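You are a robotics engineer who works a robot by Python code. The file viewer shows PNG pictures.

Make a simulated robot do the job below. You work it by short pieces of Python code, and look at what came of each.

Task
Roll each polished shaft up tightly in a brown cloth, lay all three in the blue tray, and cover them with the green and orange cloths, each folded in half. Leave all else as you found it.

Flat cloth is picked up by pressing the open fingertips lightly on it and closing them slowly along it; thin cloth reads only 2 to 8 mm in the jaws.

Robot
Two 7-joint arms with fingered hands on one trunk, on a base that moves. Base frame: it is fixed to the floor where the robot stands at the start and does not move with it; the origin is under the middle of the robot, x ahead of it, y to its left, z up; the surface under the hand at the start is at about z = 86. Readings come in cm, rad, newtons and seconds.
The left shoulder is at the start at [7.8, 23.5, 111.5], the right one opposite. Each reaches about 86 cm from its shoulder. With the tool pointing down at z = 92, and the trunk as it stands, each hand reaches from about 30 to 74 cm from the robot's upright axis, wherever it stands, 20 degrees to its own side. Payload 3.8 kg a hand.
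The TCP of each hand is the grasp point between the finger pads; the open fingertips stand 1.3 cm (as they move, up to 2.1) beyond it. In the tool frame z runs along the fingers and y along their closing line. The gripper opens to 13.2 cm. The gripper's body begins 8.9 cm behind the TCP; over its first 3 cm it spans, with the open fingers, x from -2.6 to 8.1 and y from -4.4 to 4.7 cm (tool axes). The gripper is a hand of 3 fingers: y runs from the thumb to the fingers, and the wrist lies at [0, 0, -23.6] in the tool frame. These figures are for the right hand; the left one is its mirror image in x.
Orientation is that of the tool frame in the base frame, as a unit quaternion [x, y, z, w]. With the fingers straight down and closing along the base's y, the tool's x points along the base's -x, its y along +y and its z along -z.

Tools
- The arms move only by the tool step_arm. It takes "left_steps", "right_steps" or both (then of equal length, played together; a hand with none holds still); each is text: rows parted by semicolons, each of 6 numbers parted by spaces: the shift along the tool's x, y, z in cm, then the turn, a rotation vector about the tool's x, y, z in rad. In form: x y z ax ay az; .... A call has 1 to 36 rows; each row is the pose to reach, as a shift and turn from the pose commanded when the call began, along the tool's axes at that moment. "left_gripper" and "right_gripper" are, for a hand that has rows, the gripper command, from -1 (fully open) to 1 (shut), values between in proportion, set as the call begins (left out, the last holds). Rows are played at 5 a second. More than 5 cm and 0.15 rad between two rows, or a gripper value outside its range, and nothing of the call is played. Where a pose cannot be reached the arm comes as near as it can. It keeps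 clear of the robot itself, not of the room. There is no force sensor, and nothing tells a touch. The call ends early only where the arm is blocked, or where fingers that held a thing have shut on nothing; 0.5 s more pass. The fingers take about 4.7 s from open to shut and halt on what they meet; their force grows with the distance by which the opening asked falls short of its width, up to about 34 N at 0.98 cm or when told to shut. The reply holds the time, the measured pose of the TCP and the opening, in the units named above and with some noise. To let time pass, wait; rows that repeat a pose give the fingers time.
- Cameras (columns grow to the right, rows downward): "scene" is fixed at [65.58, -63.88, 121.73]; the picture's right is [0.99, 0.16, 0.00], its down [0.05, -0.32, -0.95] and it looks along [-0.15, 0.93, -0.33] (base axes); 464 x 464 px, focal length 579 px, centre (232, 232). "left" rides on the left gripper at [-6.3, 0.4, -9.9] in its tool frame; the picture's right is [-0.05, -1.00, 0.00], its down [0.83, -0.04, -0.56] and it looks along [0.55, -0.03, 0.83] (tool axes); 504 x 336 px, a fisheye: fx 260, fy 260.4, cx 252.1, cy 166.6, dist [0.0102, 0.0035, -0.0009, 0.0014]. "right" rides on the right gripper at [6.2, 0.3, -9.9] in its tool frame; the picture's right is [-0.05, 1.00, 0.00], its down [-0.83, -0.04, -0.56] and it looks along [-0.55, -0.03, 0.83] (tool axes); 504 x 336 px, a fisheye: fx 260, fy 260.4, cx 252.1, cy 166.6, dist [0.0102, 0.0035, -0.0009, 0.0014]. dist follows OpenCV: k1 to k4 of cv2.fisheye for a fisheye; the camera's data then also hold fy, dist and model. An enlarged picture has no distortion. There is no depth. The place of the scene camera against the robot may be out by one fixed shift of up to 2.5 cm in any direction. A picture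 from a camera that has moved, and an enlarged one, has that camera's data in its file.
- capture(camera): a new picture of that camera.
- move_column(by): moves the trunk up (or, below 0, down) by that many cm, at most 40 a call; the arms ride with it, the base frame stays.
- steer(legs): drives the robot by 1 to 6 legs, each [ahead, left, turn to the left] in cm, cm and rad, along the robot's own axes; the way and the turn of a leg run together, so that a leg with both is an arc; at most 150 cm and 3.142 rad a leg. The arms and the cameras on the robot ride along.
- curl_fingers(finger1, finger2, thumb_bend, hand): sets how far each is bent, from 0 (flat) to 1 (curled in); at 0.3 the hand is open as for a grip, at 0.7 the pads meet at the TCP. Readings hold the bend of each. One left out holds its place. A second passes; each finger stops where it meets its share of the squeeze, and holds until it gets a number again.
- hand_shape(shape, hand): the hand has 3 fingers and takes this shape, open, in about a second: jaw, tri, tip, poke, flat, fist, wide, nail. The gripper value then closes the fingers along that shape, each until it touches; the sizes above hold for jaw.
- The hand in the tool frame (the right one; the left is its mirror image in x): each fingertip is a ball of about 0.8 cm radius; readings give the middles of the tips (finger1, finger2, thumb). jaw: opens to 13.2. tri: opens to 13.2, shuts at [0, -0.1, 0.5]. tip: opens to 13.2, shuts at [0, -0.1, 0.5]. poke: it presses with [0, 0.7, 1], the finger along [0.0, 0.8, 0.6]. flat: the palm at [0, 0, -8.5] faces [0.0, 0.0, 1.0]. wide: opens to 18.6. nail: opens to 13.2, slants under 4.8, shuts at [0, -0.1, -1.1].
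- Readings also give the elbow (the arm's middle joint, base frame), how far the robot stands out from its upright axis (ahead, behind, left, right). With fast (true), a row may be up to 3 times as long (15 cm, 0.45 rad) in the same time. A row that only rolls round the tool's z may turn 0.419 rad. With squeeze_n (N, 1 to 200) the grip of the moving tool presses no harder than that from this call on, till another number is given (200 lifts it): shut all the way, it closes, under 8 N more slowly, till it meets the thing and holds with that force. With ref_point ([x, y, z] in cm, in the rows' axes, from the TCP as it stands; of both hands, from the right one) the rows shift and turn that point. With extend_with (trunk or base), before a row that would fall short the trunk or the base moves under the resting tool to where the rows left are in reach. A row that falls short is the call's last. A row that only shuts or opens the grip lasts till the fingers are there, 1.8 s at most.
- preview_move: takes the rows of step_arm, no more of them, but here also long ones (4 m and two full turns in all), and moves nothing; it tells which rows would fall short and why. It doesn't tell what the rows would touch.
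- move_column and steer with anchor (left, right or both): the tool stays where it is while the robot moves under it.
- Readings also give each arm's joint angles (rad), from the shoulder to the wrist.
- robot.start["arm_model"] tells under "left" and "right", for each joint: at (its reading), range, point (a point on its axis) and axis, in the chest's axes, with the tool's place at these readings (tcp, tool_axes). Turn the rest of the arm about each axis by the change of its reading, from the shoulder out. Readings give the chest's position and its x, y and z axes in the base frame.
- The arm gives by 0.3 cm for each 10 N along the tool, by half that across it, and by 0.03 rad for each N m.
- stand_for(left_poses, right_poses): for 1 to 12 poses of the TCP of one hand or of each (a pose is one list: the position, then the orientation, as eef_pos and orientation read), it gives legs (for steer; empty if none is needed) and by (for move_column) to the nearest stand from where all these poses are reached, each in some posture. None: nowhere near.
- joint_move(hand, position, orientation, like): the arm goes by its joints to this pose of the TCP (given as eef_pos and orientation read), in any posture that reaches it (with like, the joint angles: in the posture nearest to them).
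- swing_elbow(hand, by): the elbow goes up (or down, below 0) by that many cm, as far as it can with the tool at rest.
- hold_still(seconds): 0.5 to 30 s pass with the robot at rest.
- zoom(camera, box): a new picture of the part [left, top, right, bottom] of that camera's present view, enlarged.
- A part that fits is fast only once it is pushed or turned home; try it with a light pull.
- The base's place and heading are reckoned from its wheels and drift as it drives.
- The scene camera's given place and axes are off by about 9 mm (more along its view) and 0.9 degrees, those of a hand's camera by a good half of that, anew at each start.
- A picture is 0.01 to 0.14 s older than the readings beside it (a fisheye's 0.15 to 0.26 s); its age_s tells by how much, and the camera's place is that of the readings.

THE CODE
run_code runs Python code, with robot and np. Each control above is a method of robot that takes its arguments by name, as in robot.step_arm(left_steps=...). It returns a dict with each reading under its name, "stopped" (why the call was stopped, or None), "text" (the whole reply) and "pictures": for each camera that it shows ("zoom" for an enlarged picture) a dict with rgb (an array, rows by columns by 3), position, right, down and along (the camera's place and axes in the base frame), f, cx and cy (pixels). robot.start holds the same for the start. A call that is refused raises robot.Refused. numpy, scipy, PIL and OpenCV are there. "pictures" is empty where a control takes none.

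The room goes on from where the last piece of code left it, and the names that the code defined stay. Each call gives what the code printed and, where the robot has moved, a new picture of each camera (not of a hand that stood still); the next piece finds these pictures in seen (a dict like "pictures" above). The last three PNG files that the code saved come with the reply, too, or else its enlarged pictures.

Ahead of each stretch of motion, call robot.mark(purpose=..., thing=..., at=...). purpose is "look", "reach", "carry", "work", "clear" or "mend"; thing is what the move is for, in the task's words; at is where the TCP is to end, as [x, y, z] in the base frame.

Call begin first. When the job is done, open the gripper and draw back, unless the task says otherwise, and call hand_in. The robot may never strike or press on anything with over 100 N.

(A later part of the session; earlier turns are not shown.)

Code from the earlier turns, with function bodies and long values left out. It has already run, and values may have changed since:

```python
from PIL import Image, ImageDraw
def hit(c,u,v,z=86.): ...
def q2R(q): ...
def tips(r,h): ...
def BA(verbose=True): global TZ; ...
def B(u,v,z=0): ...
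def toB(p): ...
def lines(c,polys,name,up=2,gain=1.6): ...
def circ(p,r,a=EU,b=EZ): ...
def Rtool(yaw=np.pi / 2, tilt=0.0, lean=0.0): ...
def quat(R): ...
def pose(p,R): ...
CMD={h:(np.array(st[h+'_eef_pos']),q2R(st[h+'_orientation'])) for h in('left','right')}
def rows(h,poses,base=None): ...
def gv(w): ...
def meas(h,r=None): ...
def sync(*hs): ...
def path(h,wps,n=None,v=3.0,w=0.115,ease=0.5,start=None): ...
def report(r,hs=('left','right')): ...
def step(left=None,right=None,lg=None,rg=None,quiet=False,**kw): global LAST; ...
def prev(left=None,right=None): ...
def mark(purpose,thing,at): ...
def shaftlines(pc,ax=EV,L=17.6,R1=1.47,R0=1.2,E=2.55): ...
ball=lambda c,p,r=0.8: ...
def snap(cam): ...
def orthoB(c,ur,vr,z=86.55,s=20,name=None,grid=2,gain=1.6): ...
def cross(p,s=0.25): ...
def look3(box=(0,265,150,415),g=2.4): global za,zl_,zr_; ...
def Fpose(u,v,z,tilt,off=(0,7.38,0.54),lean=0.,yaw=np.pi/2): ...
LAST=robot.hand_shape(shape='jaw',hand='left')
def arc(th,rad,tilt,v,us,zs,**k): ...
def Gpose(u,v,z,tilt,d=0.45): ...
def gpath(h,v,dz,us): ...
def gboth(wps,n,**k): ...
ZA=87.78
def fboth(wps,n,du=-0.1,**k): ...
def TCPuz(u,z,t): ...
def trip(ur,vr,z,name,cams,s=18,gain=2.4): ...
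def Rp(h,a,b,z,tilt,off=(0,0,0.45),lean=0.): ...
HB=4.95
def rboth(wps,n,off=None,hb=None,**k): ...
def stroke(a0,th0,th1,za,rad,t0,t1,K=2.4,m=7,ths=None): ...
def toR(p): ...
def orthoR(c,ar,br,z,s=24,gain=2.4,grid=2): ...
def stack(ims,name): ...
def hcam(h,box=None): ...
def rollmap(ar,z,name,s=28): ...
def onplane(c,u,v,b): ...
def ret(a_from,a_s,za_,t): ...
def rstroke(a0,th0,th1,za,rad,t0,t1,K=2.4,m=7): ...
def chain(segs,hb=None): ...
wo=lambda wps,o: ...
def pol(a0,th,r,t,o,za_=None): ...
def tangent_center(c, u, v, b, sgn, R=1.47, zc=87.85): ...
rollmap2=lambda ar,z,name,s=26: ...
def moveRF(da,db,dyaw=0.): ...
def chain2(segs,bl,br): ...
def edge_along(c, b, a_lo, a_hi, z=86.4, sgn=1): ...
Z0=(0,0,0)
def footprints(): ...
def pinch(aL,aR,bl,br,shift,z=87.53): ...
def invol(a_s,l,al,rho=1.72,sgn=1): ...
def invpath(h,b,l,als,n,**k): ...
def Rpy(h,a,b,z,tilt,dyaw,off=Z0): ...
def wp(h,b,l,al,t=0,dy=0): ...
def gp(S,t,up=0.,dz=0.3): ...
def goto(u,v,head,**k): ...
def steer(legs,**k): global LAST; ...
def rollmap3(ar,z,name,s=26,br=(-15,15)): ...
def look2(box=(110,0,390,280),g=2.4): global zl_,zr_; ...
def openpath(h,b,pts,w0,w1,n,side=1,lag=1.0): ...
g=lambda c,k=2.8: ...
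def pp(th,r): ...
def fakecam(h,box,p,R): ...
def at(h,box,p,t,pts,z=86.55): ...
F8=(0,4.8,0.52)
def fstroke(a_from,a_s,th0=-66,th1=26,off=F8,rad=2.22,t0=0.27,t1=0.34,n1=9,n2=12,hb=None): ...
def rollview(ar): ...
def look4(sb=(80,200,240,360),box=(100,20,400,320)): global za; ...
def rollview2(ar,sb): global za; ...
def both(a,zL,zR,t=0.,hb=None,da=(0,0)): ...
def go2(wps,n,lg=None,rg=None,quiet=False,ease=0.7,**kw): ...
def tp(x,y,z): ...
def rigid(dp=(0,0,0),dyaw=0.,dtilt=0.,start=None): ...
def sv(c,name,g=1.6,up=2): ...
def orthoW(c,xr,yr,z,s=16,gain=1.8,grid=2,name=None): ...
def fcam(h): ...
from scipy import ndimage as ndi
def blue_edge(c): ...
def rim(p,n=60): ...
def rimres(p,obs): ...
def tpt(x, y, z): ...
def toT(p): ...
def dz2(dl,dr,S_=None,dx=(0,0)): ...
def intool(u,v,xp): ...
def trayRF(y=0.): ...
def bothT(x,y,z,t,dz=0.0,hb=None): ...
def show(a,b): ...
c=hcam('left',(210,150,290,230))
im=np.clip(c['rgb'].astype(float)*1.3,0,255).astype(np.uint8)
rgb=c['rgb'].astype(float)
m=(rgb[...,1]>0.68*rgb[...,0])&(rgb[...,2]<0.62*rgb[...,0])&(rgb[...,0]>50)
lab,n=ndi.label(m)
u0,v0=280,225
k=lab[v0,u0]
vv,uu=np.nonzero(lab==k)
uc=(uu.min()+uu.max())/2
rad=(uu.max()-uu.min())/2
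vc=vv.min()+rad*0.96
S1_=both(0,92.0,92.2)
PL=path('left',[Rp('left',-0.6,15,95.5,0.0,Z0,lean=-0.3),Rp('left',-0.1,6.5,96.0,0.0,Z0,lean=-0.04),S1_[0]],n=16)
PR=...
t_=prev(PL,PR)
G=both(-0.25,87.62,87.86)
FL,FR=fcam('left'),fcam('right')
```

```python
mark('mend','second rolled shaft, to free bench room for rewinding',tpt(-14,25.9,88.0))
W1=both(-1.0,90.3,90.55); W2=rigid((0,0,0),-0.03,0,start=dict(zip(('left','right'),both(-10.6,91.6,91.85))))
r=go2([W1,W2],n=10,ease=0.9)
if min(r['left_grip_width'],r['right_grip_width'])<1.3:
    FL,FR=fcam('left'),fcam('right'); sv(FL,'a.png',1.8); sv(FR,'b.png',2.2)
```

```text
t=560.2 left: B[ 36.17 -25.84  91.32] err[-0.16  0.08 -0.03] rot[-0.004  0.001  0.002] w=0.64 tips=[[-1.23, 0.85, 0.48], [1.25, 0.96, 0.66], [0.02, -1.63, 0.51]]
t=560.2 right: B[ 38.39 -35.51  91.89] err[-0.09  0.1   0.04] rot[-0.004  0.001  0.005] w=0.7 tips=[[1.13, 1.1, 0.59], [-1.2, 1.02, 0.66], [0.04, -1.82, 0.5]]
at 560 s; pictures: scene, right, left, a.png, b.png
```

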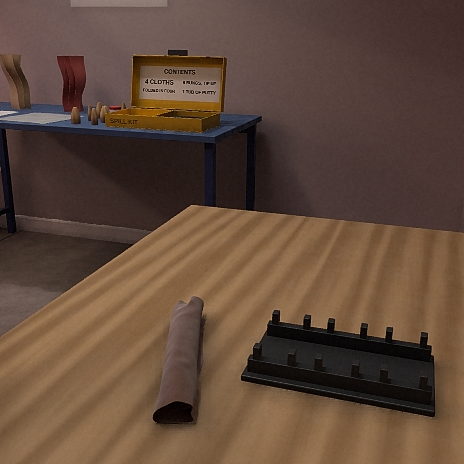

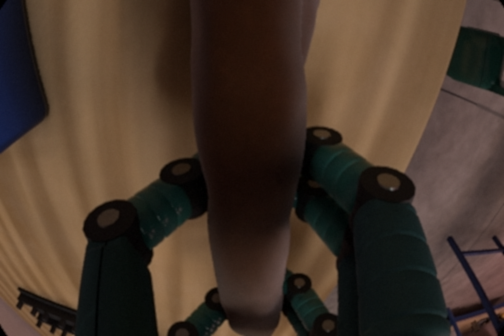

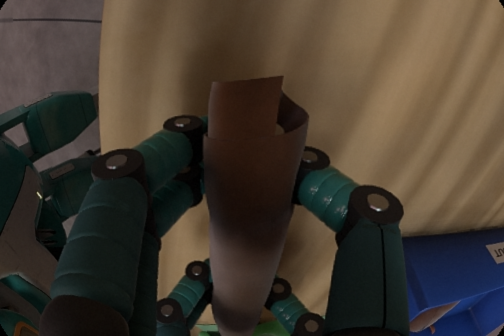

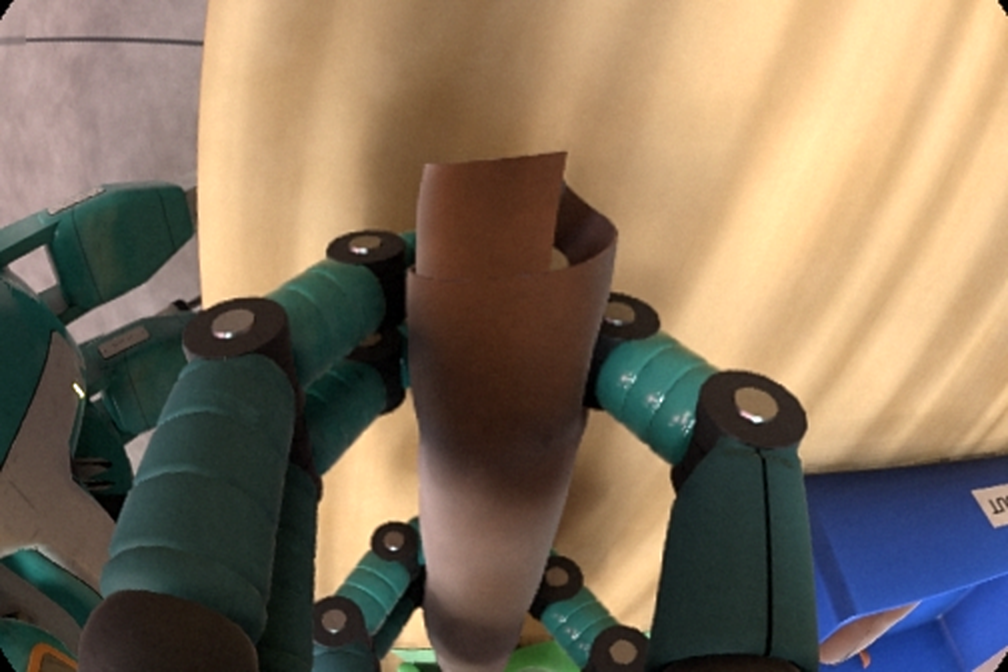

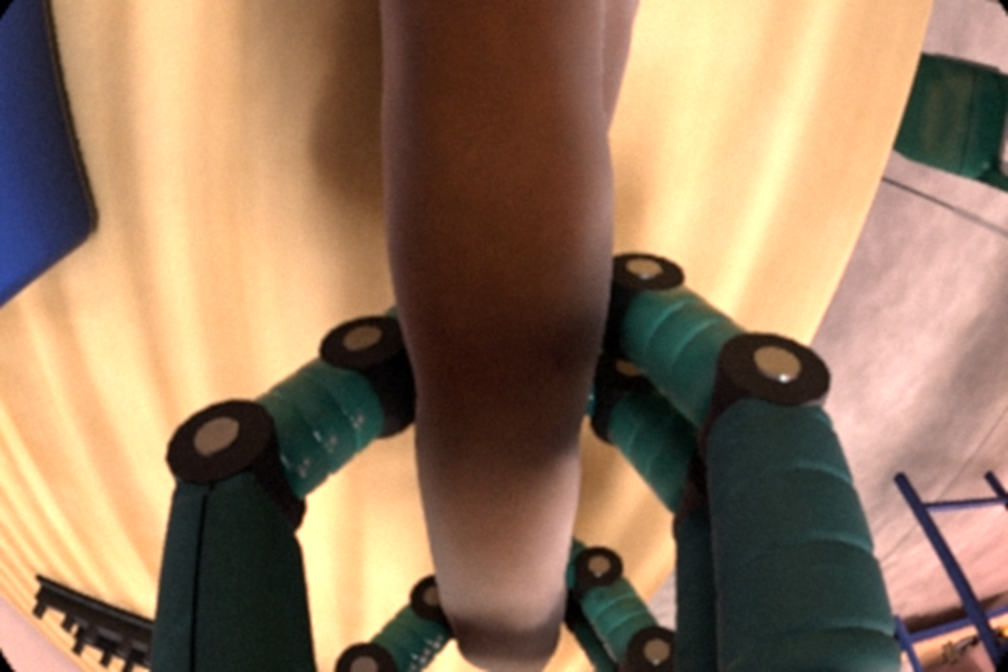

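```python
r=steer([[0,10.6,0.005]])
c0=(toT(CMD['left'][0])+toT(CMD['right'][0]))/2; print(c0, toT(CMD['left'][0]),toT(CMD['right'][0]))
trayRF(0); moveRF(-14.0,c0[1],0.0)
r=go2([both(-0.9,89.3,89.55),both(0,87.66,87.88)],n=7,ease=0.9)
FL,FR=fcam('left'),fcam('right'); sv(FL,'a.png',1.8); sv(FR,'b.png',2.2)
```

```text
None [-8.14, -45.8, 0.046] [ -0.55 -46.51   0.  ]
left [ 33.93 -15.62  91.31]
right [ 36.2  -25.27  91.89]
[-15.67937256  30.92467205  91.6       ] [-15.78669238  35.87984434  91.31      ] [-15.57205273  25.96949976  91.89      ]
t=564.1 left: B[ 35.59 -15.26  87.47] err[ 0.02 -0.01  0.06] rot[-0.004  0.001  0.005] w=0.63 tips=[[-1.23, 0.85, 0.48], [1.2, 1.1, 0.56], [0.02, -1.63, 0.51]]
t=564.1 right: B[ 37.76 -24.94  87.91] err[ 0.02 -0.    0.03] rot[-0.006  0.003  0.002] w=0.72 tips=[[1.13, 1.1, 0.59], [-1.2, 1.02, 0.66], [0.04, -1.82, 0.5]]
at 564 s; pictures: scene, right, left, a.png, b.png
```

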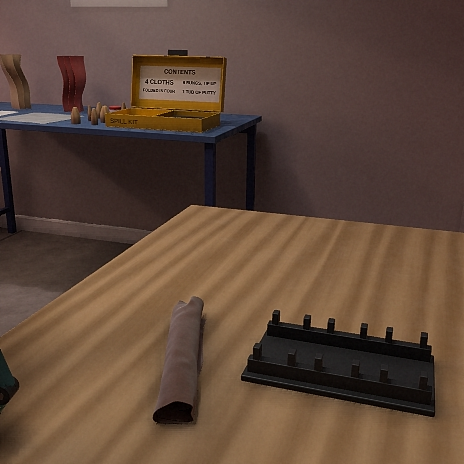

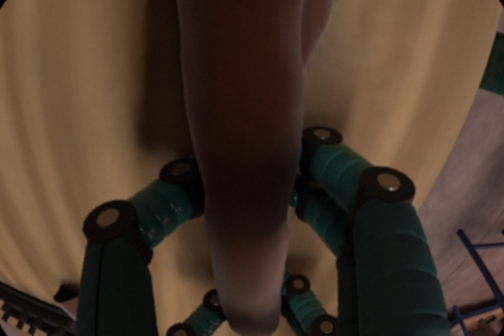

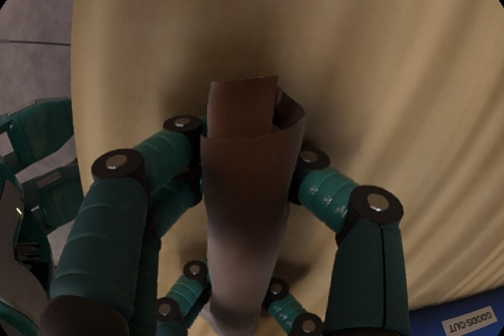

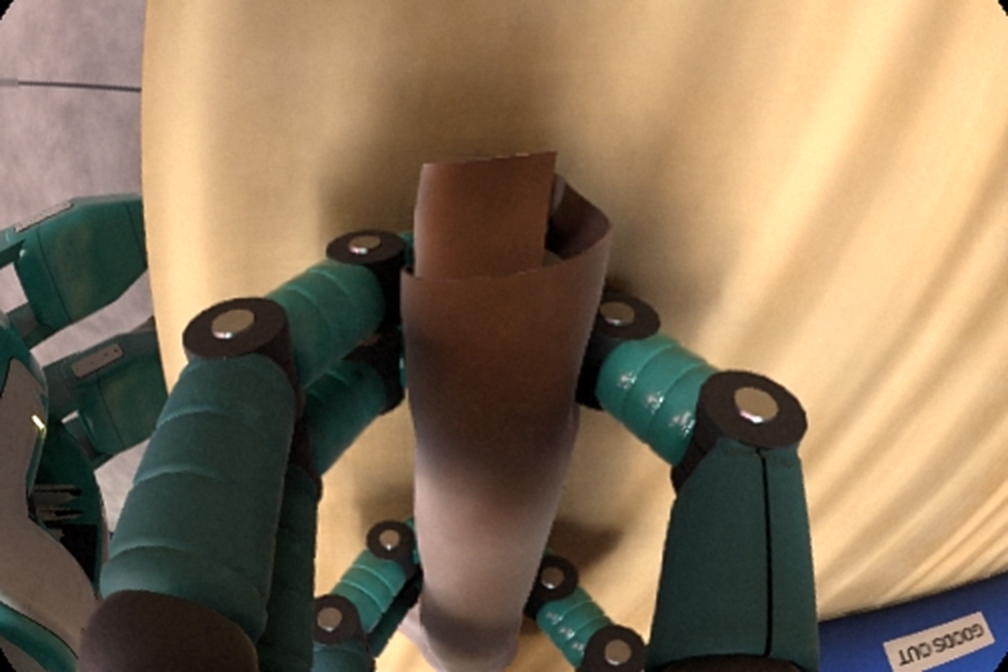

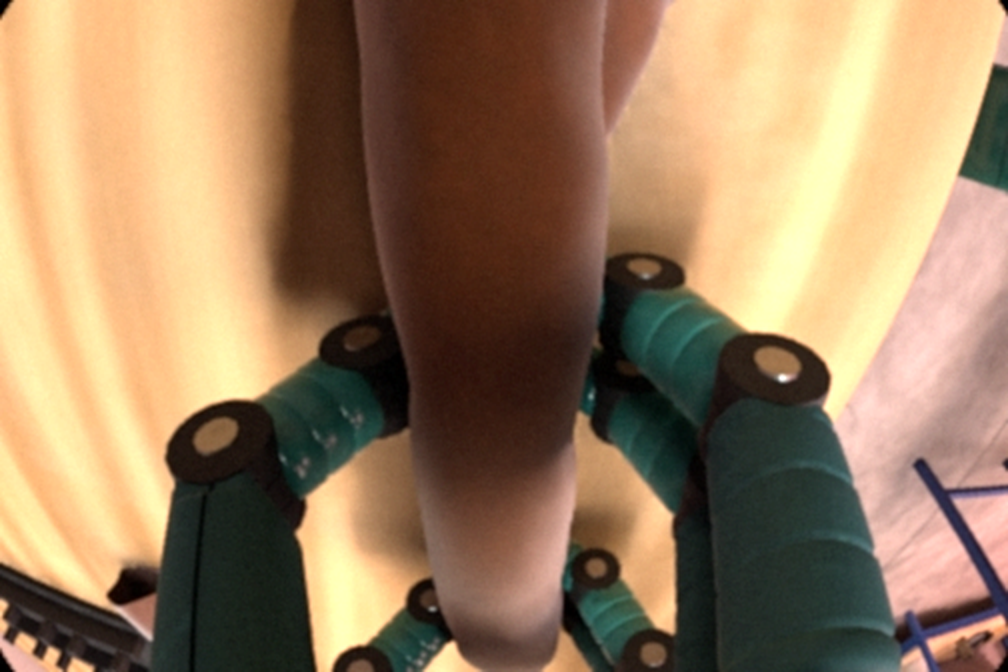

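```python
mark('mend','second rolled shaft, rewind it',Rp('right',-2.9,-HB,ZA+3.5,0.28,F8)[0])
r=go2([both(0,87.7,87.92)],n=9,lg=gv(8),rg=gv(8),quiet=True,squeeze_n=200)
moveRF(0,-0.9,0)
P=chain([([(0.0,90.2,0.08,Z0),(-2.9,ZA+3.7,0.28,F8)],7,dict(ease=0.7))])
r=step(left=P['left'],right=P['right'])
FL,FR=fcam('left'),fcam('right')
stack([orthoR(c,(-7,7),(-16,14),ZA+0.3,s=30,gain=2.0) for c in(FL,FR)],'a.png')
look2((80,0,416,336),2.0)
```

```text
t=568.5 left: B[ 37.3  -15.82  93.09] err[ 0.01 -0.02  0.03] rot[ 0.002 -0.004  0.   ] w=8.12 tips=[[-1.16, 4.8, 0.53], [1.16, 4.79, 0.49], [0.04, -4.84, 0.45]]
t=568.5 right: B[ 39.41 -25.54  93.37] err[-0.05 -0.05  0.06] rot[-0.004  0.005 -0.001] w=8.24 tips=[[1.2, 4.81, 0.55], [-1.14, 4.72, 0.5], [-0.02, -4.86, 0.41]]
at 568 s; pictures: scene, right, left, a.png, b.png, c.png
```

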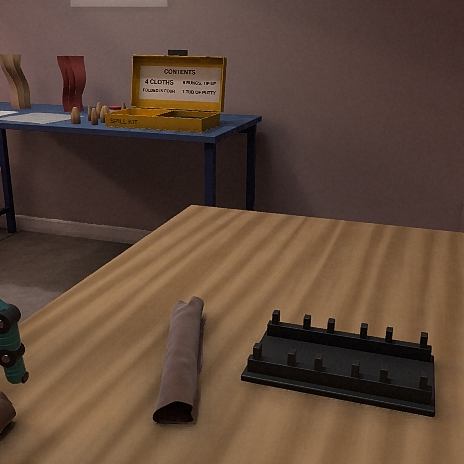

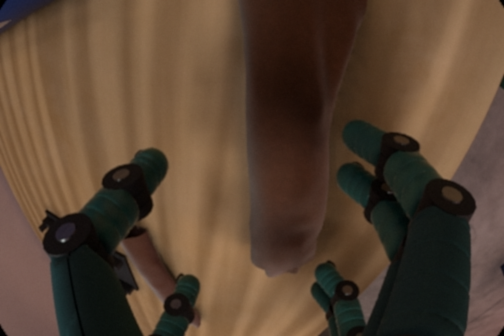

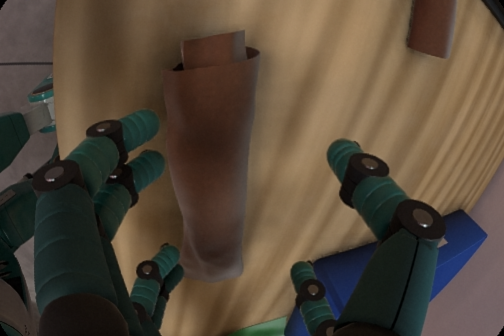

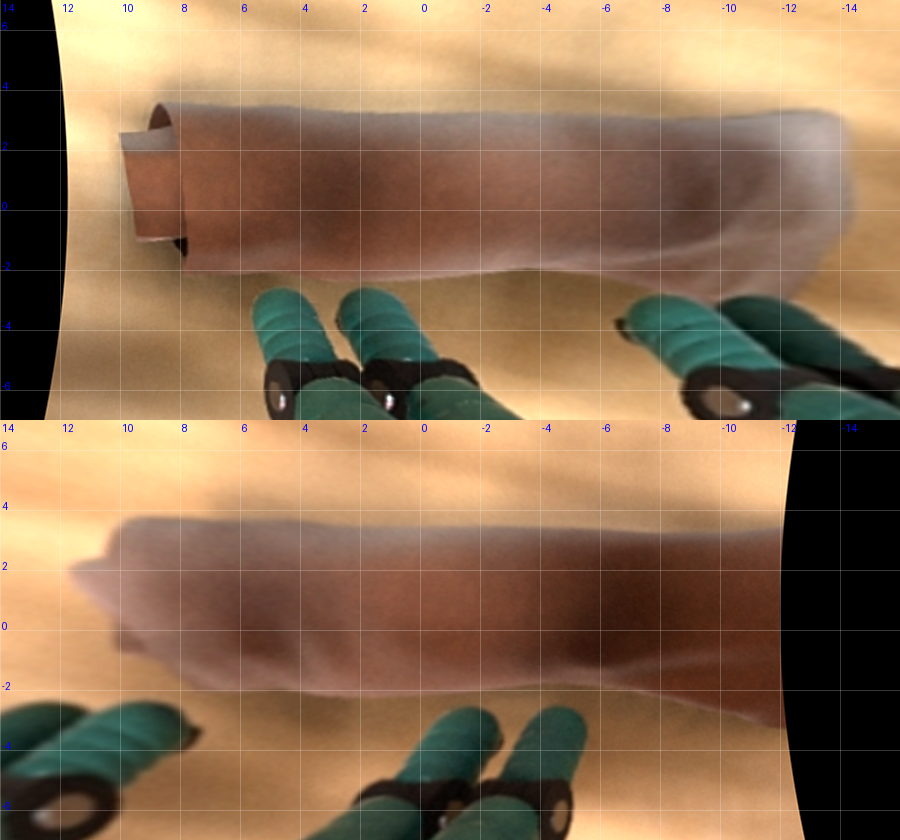

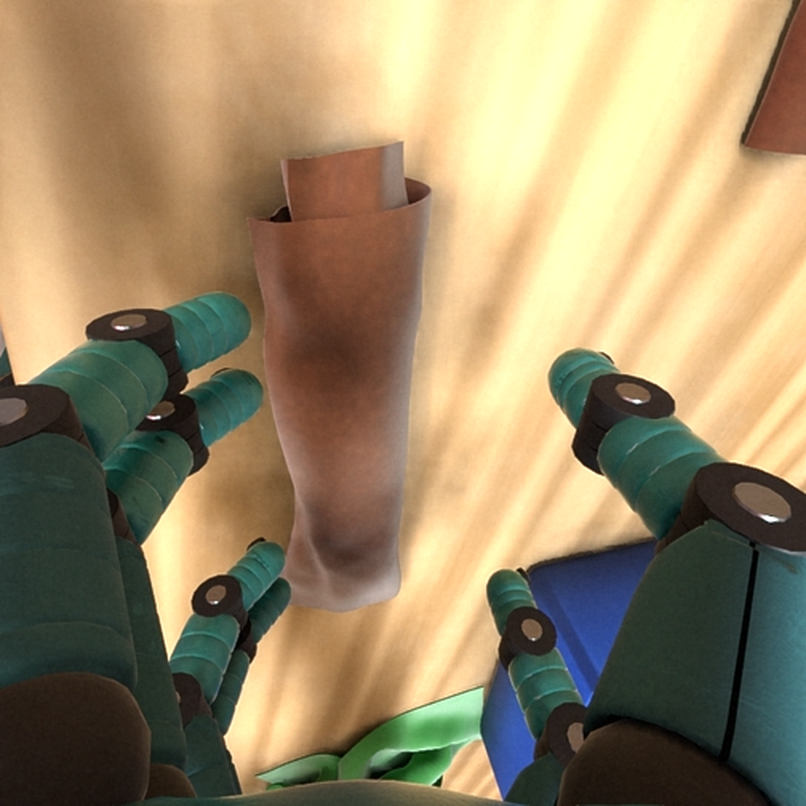

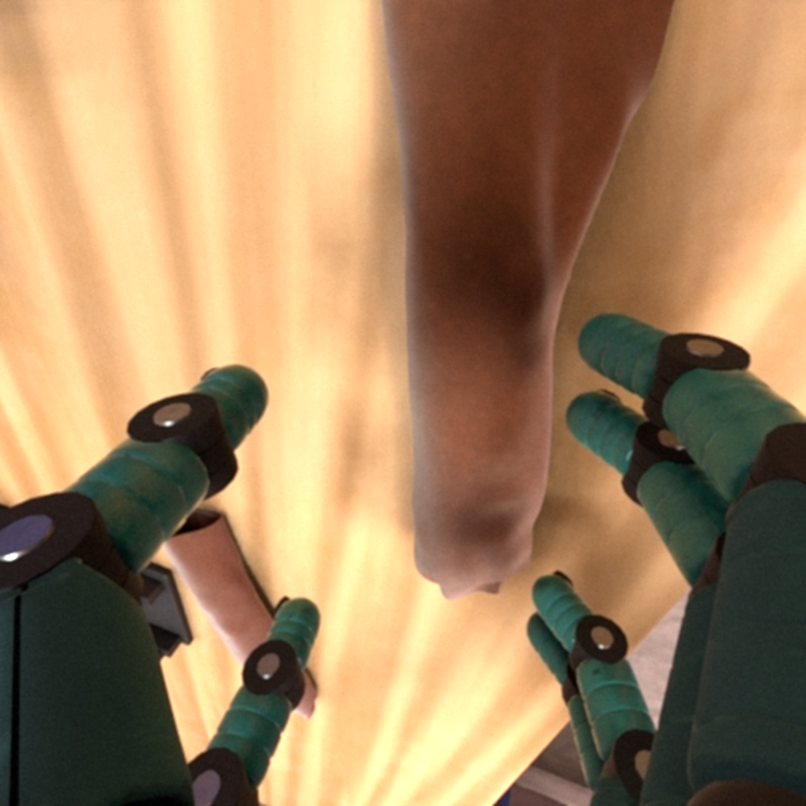

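```python
moveRF(0.7,-0.1,0); a_s=0.0
S=stroke(a_s,-52,24,ZA+0.05,2.22,0.28,0.33,K=2.45)
P=chain([(wo([(a_s-2.3,ZA+2.3,0.28),S[0]],F8),4,dict(ease=0.6)),(wo(S[1:],F8),11,dict(ease=0.5))])
mark('mend','second rolled shaft, rewind it',P['right'][-1][0])
r=step(left=P['left'],right=P['right'])
def rv(ar,br=(-16,14)):
    global FL,FR
    cl=hcam('left',(0,0,336,336)); cr=hcam('right',(168,0,504,336))
    stack([orthoR(c,ar,br,ZA+0.3,s=30,gain=2.0) for c in(cl,cr)],'a.png')
    look2((80,0,416,336),1.9)
rv((-4,10))
```

```text
t=572.1 left: B[ 44.77 -14.31  91.81] err[-0.08 -0.01  0.06] rot[ 0.001  0.006 -0.001] w=7.99 tips=[[-1.16, 4.8, 0.53], [1.2, 4.69, 0.55], [0.04, -4.84, 0.45]]
t=572.1 right: B[ 47.03 -24.02  92.3 ] err[ 0.02 -0.04  0.3 ] rot[ 0.001  0.006 -0.001] w=7.81 tips=[[1.22, 4.67, 0.49], [-1.25, 4.56, 0.54], [-0.03, -4.97, 0.39]]
at 574 s; pictures: scene, right, left, a.png, b.png, c.png
```

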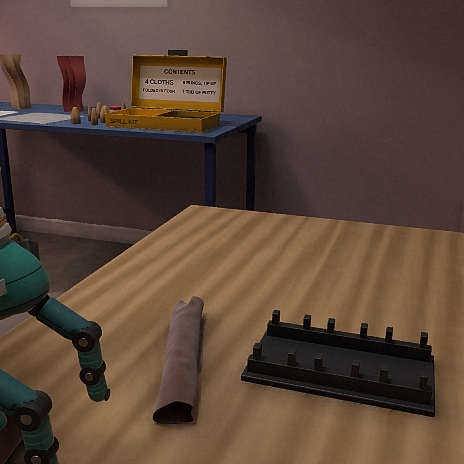

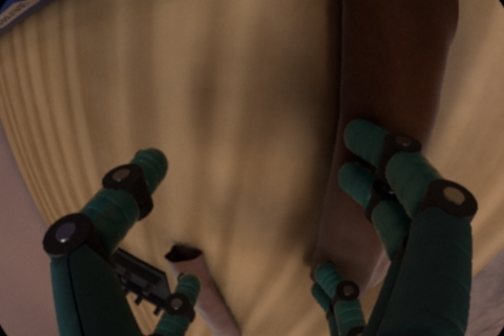

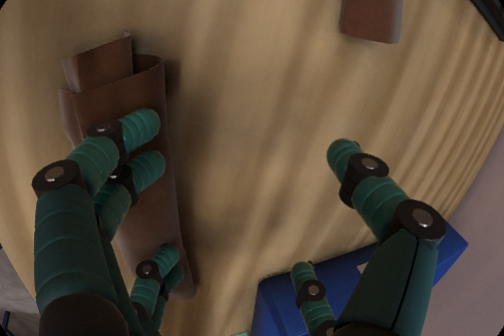

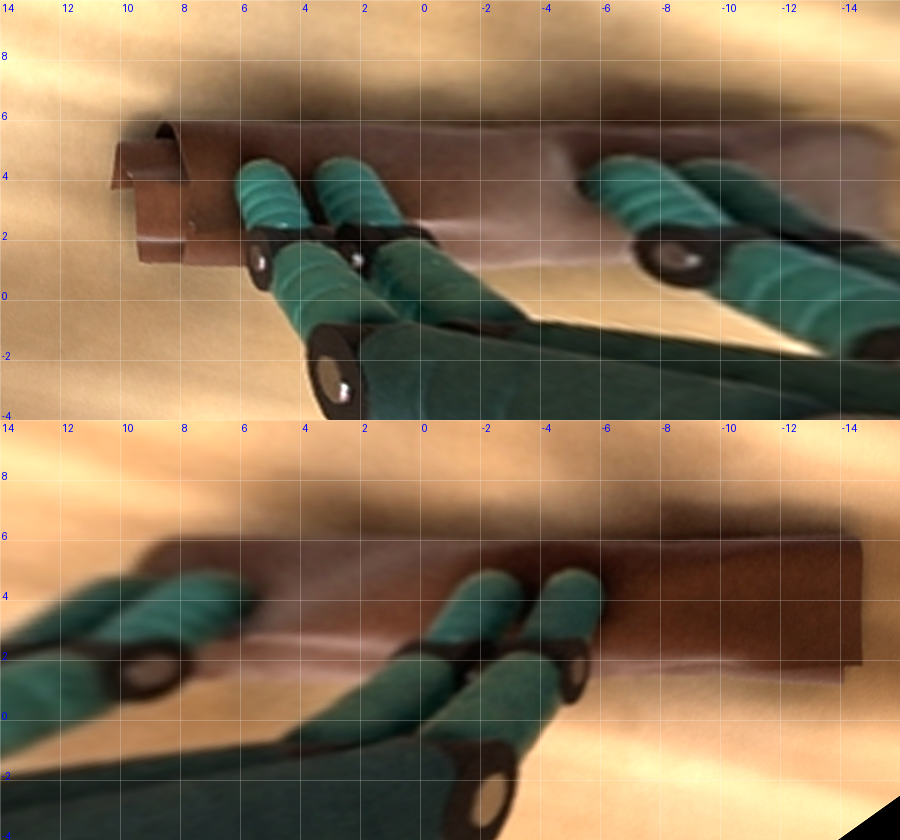

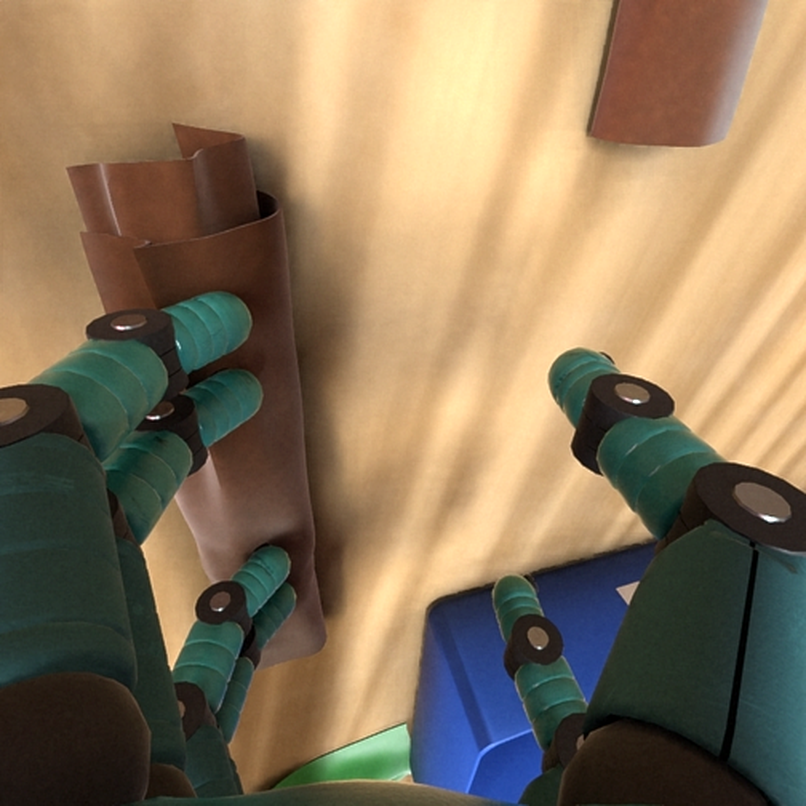

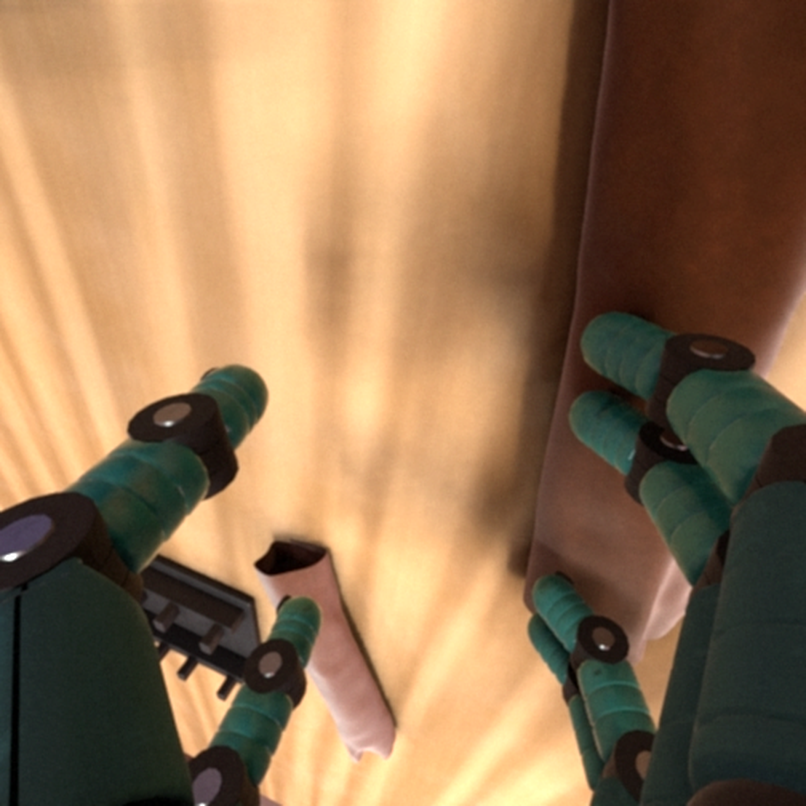

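```python
moveRF(3.35,0,0.0)
P=fstroke(0.8,0.0,th0=-64,th1=26)
mark('mend','second rolled shaft, rewind it',P['right'][-1][0])
r=step(left=P['left'],right=P['right'])
rv((-2,13))
```

```text
t=579.2 left: B[ 48.69 -13.52  91.87] err[-0.07 -0.06  0.11] rot[ 0.002 -0.003 -0.001] w=8.01 tips=[[-1.16, 4.8, 0.53], [1.24, 4.82, 0.49], [0.04, -4.84, 0.45]]
t=579.2 right: B[ 50.91 -23.22  92.03] err[-0.02 -0.07  0.02] rot[ 0.001 -0.001 -0.001] w=8.06 tips=[[1.21, 4.75, 0.5], [-1.17, 4.85, 0.48], [-0.06, -4.91, 0.34]]
at 579 s; pictures: scene, right, left, a.png, b.png, c.png
```

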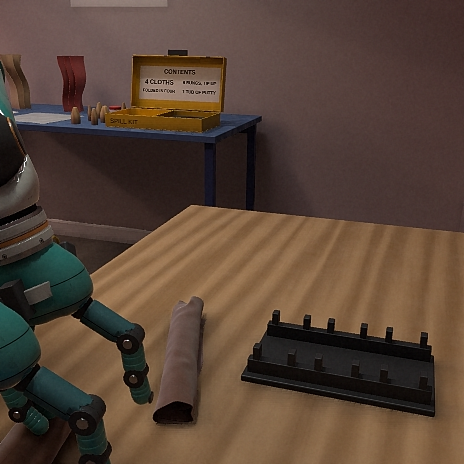

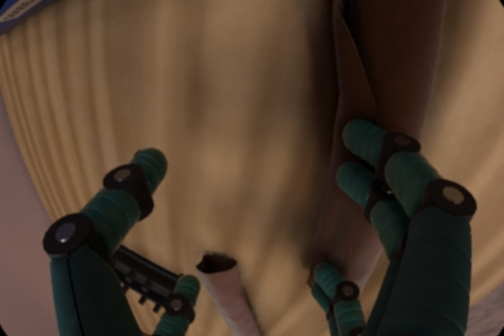

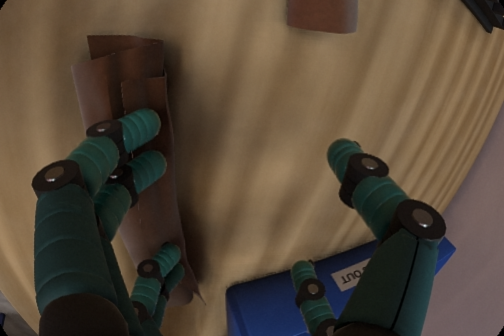

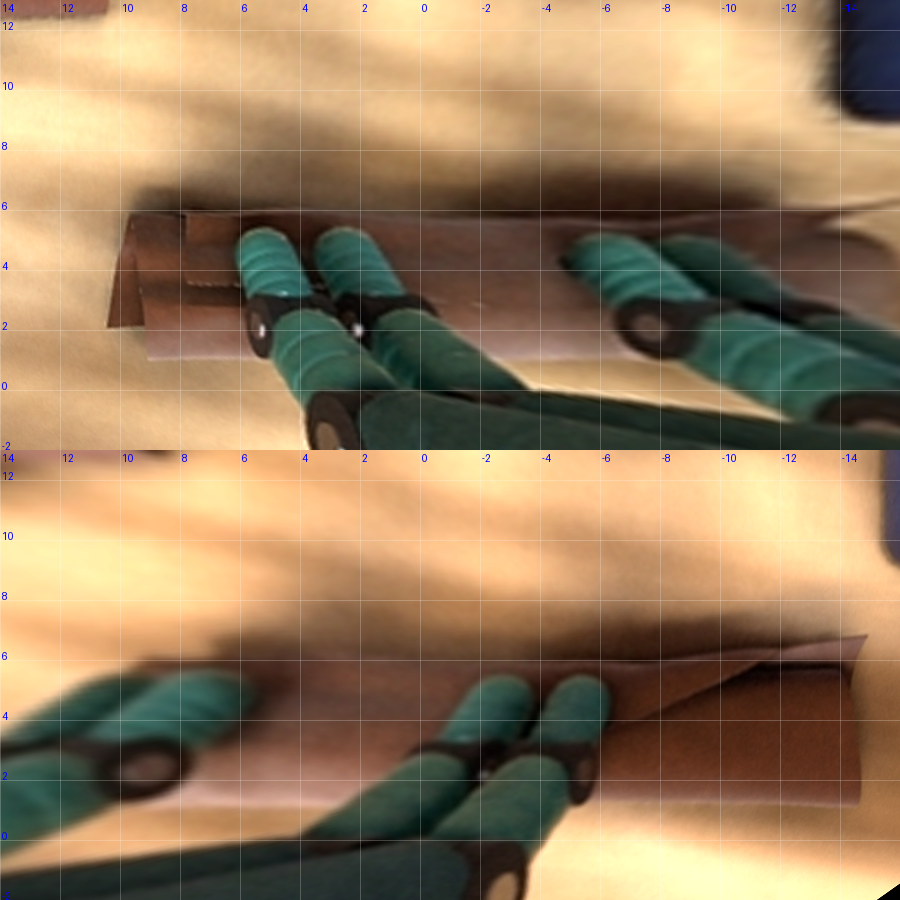

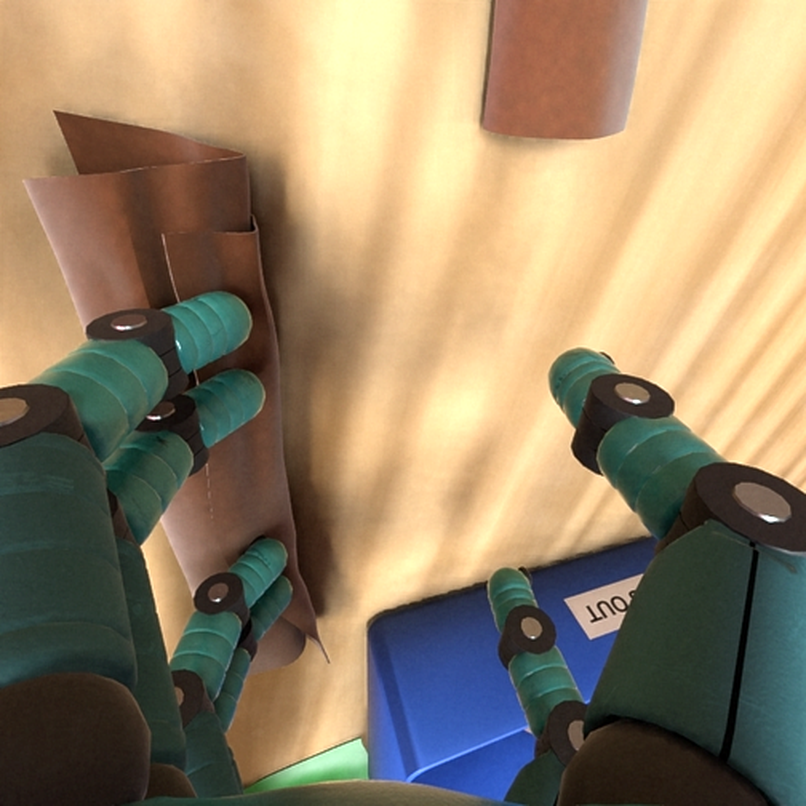

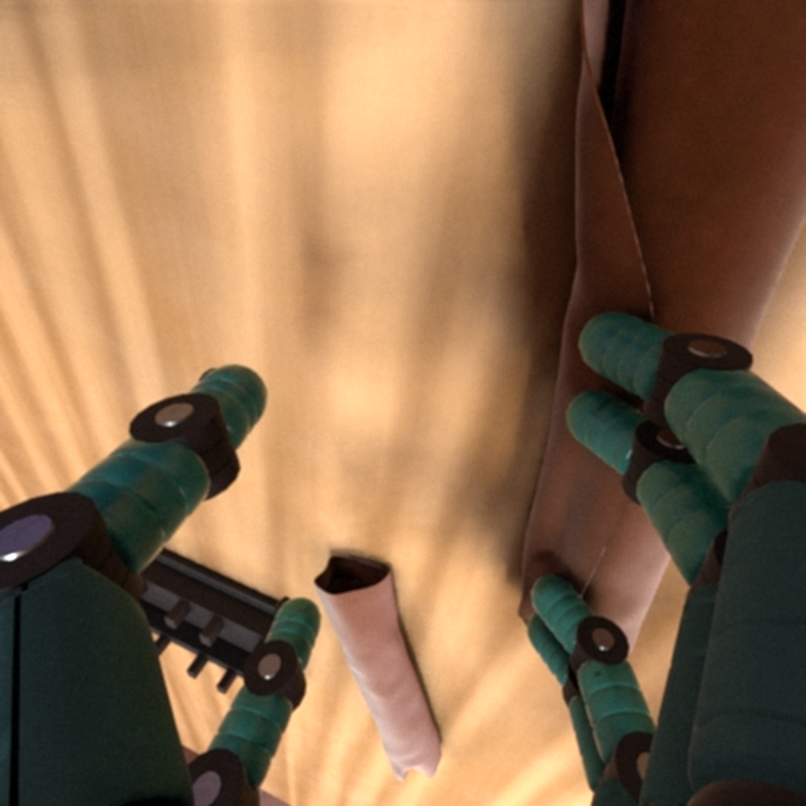

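```python
moveRF(3.8,0,0.0)
P=fstroke(0.85,0.0,th0=-66,th1=24)
mark('mend','second rolled shaft, rewind it',P['right'][-1][0])
r=step(left=P['left'],right=P['right'])
rv((-2,13))
```

```text
t=583.8 left: B[ 52.36 -12.74  91.87] err[-0.04 -0.05  0.08] rot[0.001 0.002 0.   ] w=8.02 tips=[[-1.16, 4.8, 0.53], [1.24, 4.82, 0.49], [0.04, -4.84, 0.45]]
t=583.8 right: B[ 54.57 -22.38  92.03] err[-0.   -0.01 -0.01] rot[0.001 0.006 0.003] w=8.08 tips=[[1.13, 4.78, 0.61], [-1.17, 4.85, 0.48], [-0.06, -4.91, 0.34]]
at 584 s; pictures: scene, right, left, a.png, b.png, c.png
```

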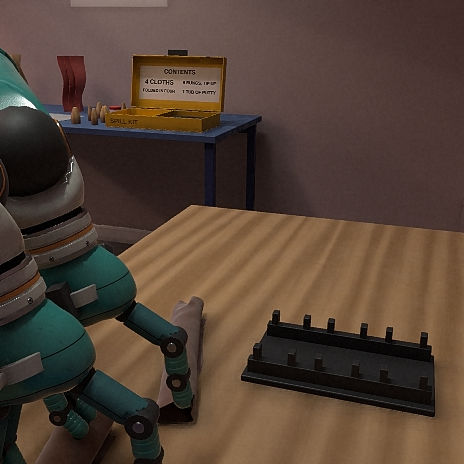

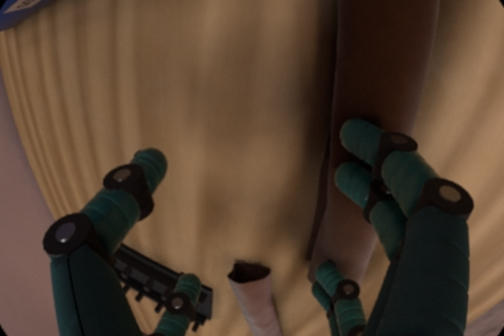

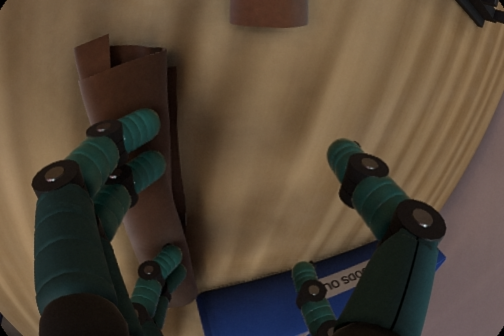

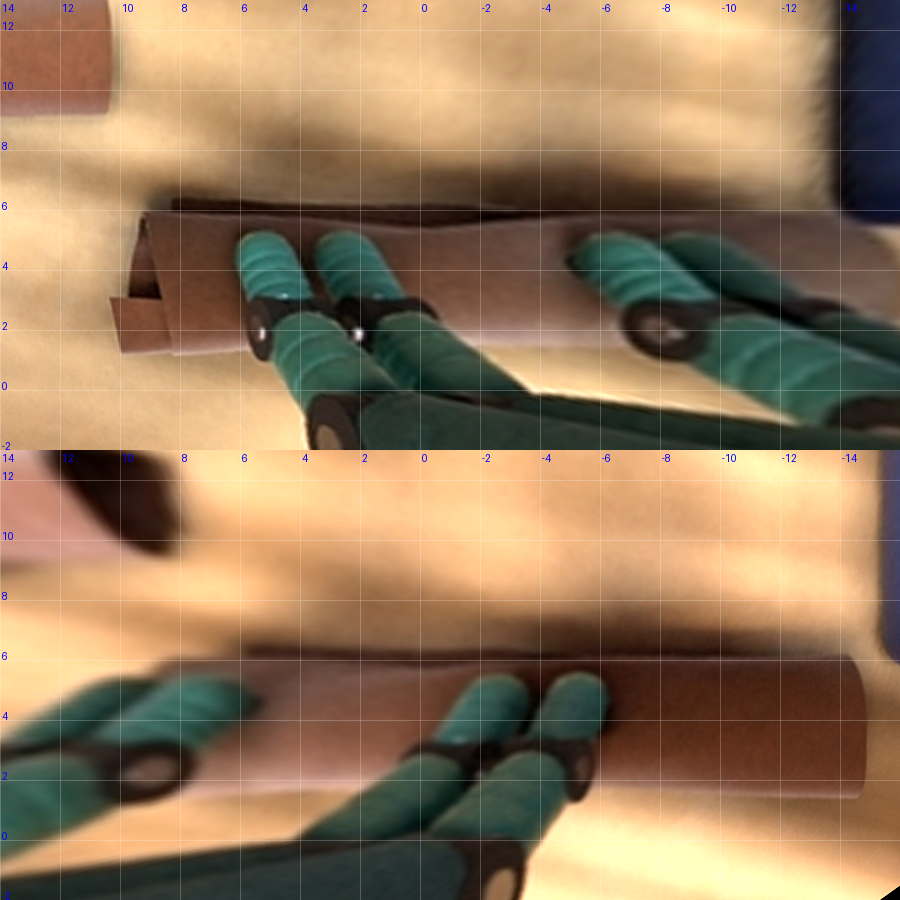

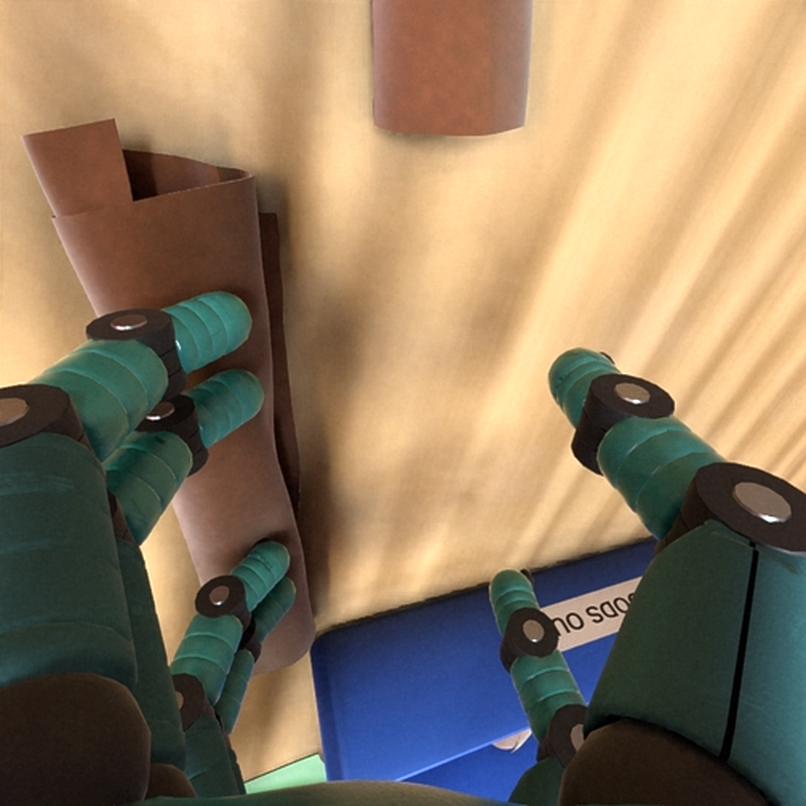

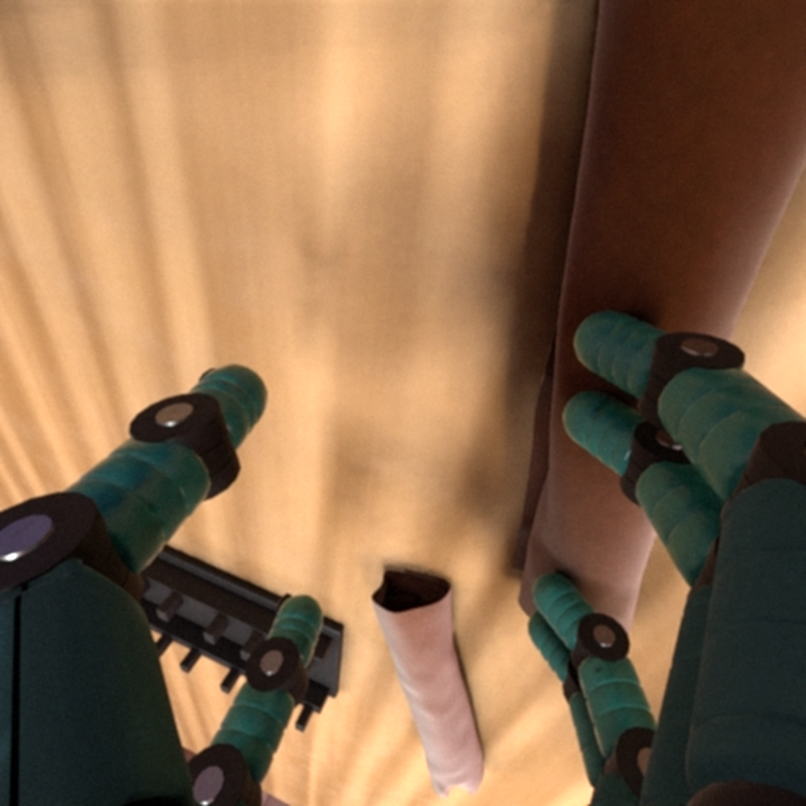

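```python
moveRF(3.75,0,0.0)
P=fstroke(0.8,0.0,th0=-62,th1=18,n2=11)
mark('mend','second rolled shaft, rewind it',P['right'][-1][0])
r=step(left=P['left'],right=P['right'])
moveRF(3.4,0,0.0)
mark('reach','second rolled shaft',both(0,87.62,87.86)[1][0])
P=chain([([(0.7,ZA+3.3,0.3,F8),(1.0,93.2,0.14,Z0),(-0.1,91.6,0.02,Z0)],8,dict(ease=0.7))])
t_=prev(P['left'],P['right'])
r=step(left=P['left'],right=P['right'],lg=gv(6.6),rg=gv(6.6))
rv((-7,7))
```

```text
t=588.2 left: B[ 55.42 -12.08  91.83] err[-0.01 -0.04 -0.02] rot[ 0.005  0.006 -0.002] w=8.03 tips=[[-1.16, 4.8, 0.53], [1.24, 4.82, 0.49], [0.04, -4.84, 0.45]]
t=588.2 right: B[ 57.54 -21.73  92.08] err[-0.05 -0.01 -0.02] rot[-0.003  0.006 -0.003] w=8.08 tips=[[1.13, 4.78, 0.61], [-1.29, 4.8, 0.55], [-0.02, -4.95, 0.4]]
every row is in reach
t=590.5 left: B[ 50.36 -13.17  91.43] err[ 0.   -0.05  0.08] rot[-0.     0.    -0.002] w=6.54 tips=[[-1.21, 4.03, 0.56], [1.13, 4.03, 0.53], [0.03, -4.2, 0.43]]
t=590.5 right: B[ 52.44 -22.81  91.6 ] err[-0.08 -0.01  0.  ] rot[0.002 0.003 0.001] w=6.56 tips=[[1.22, 4.1, 0.45], [-1.19, 4.04, 0.56], [-0.02, -4.25, 0.39]]
at 590 s; pictures: scene, right, left, a.png, b.png, c.png
```

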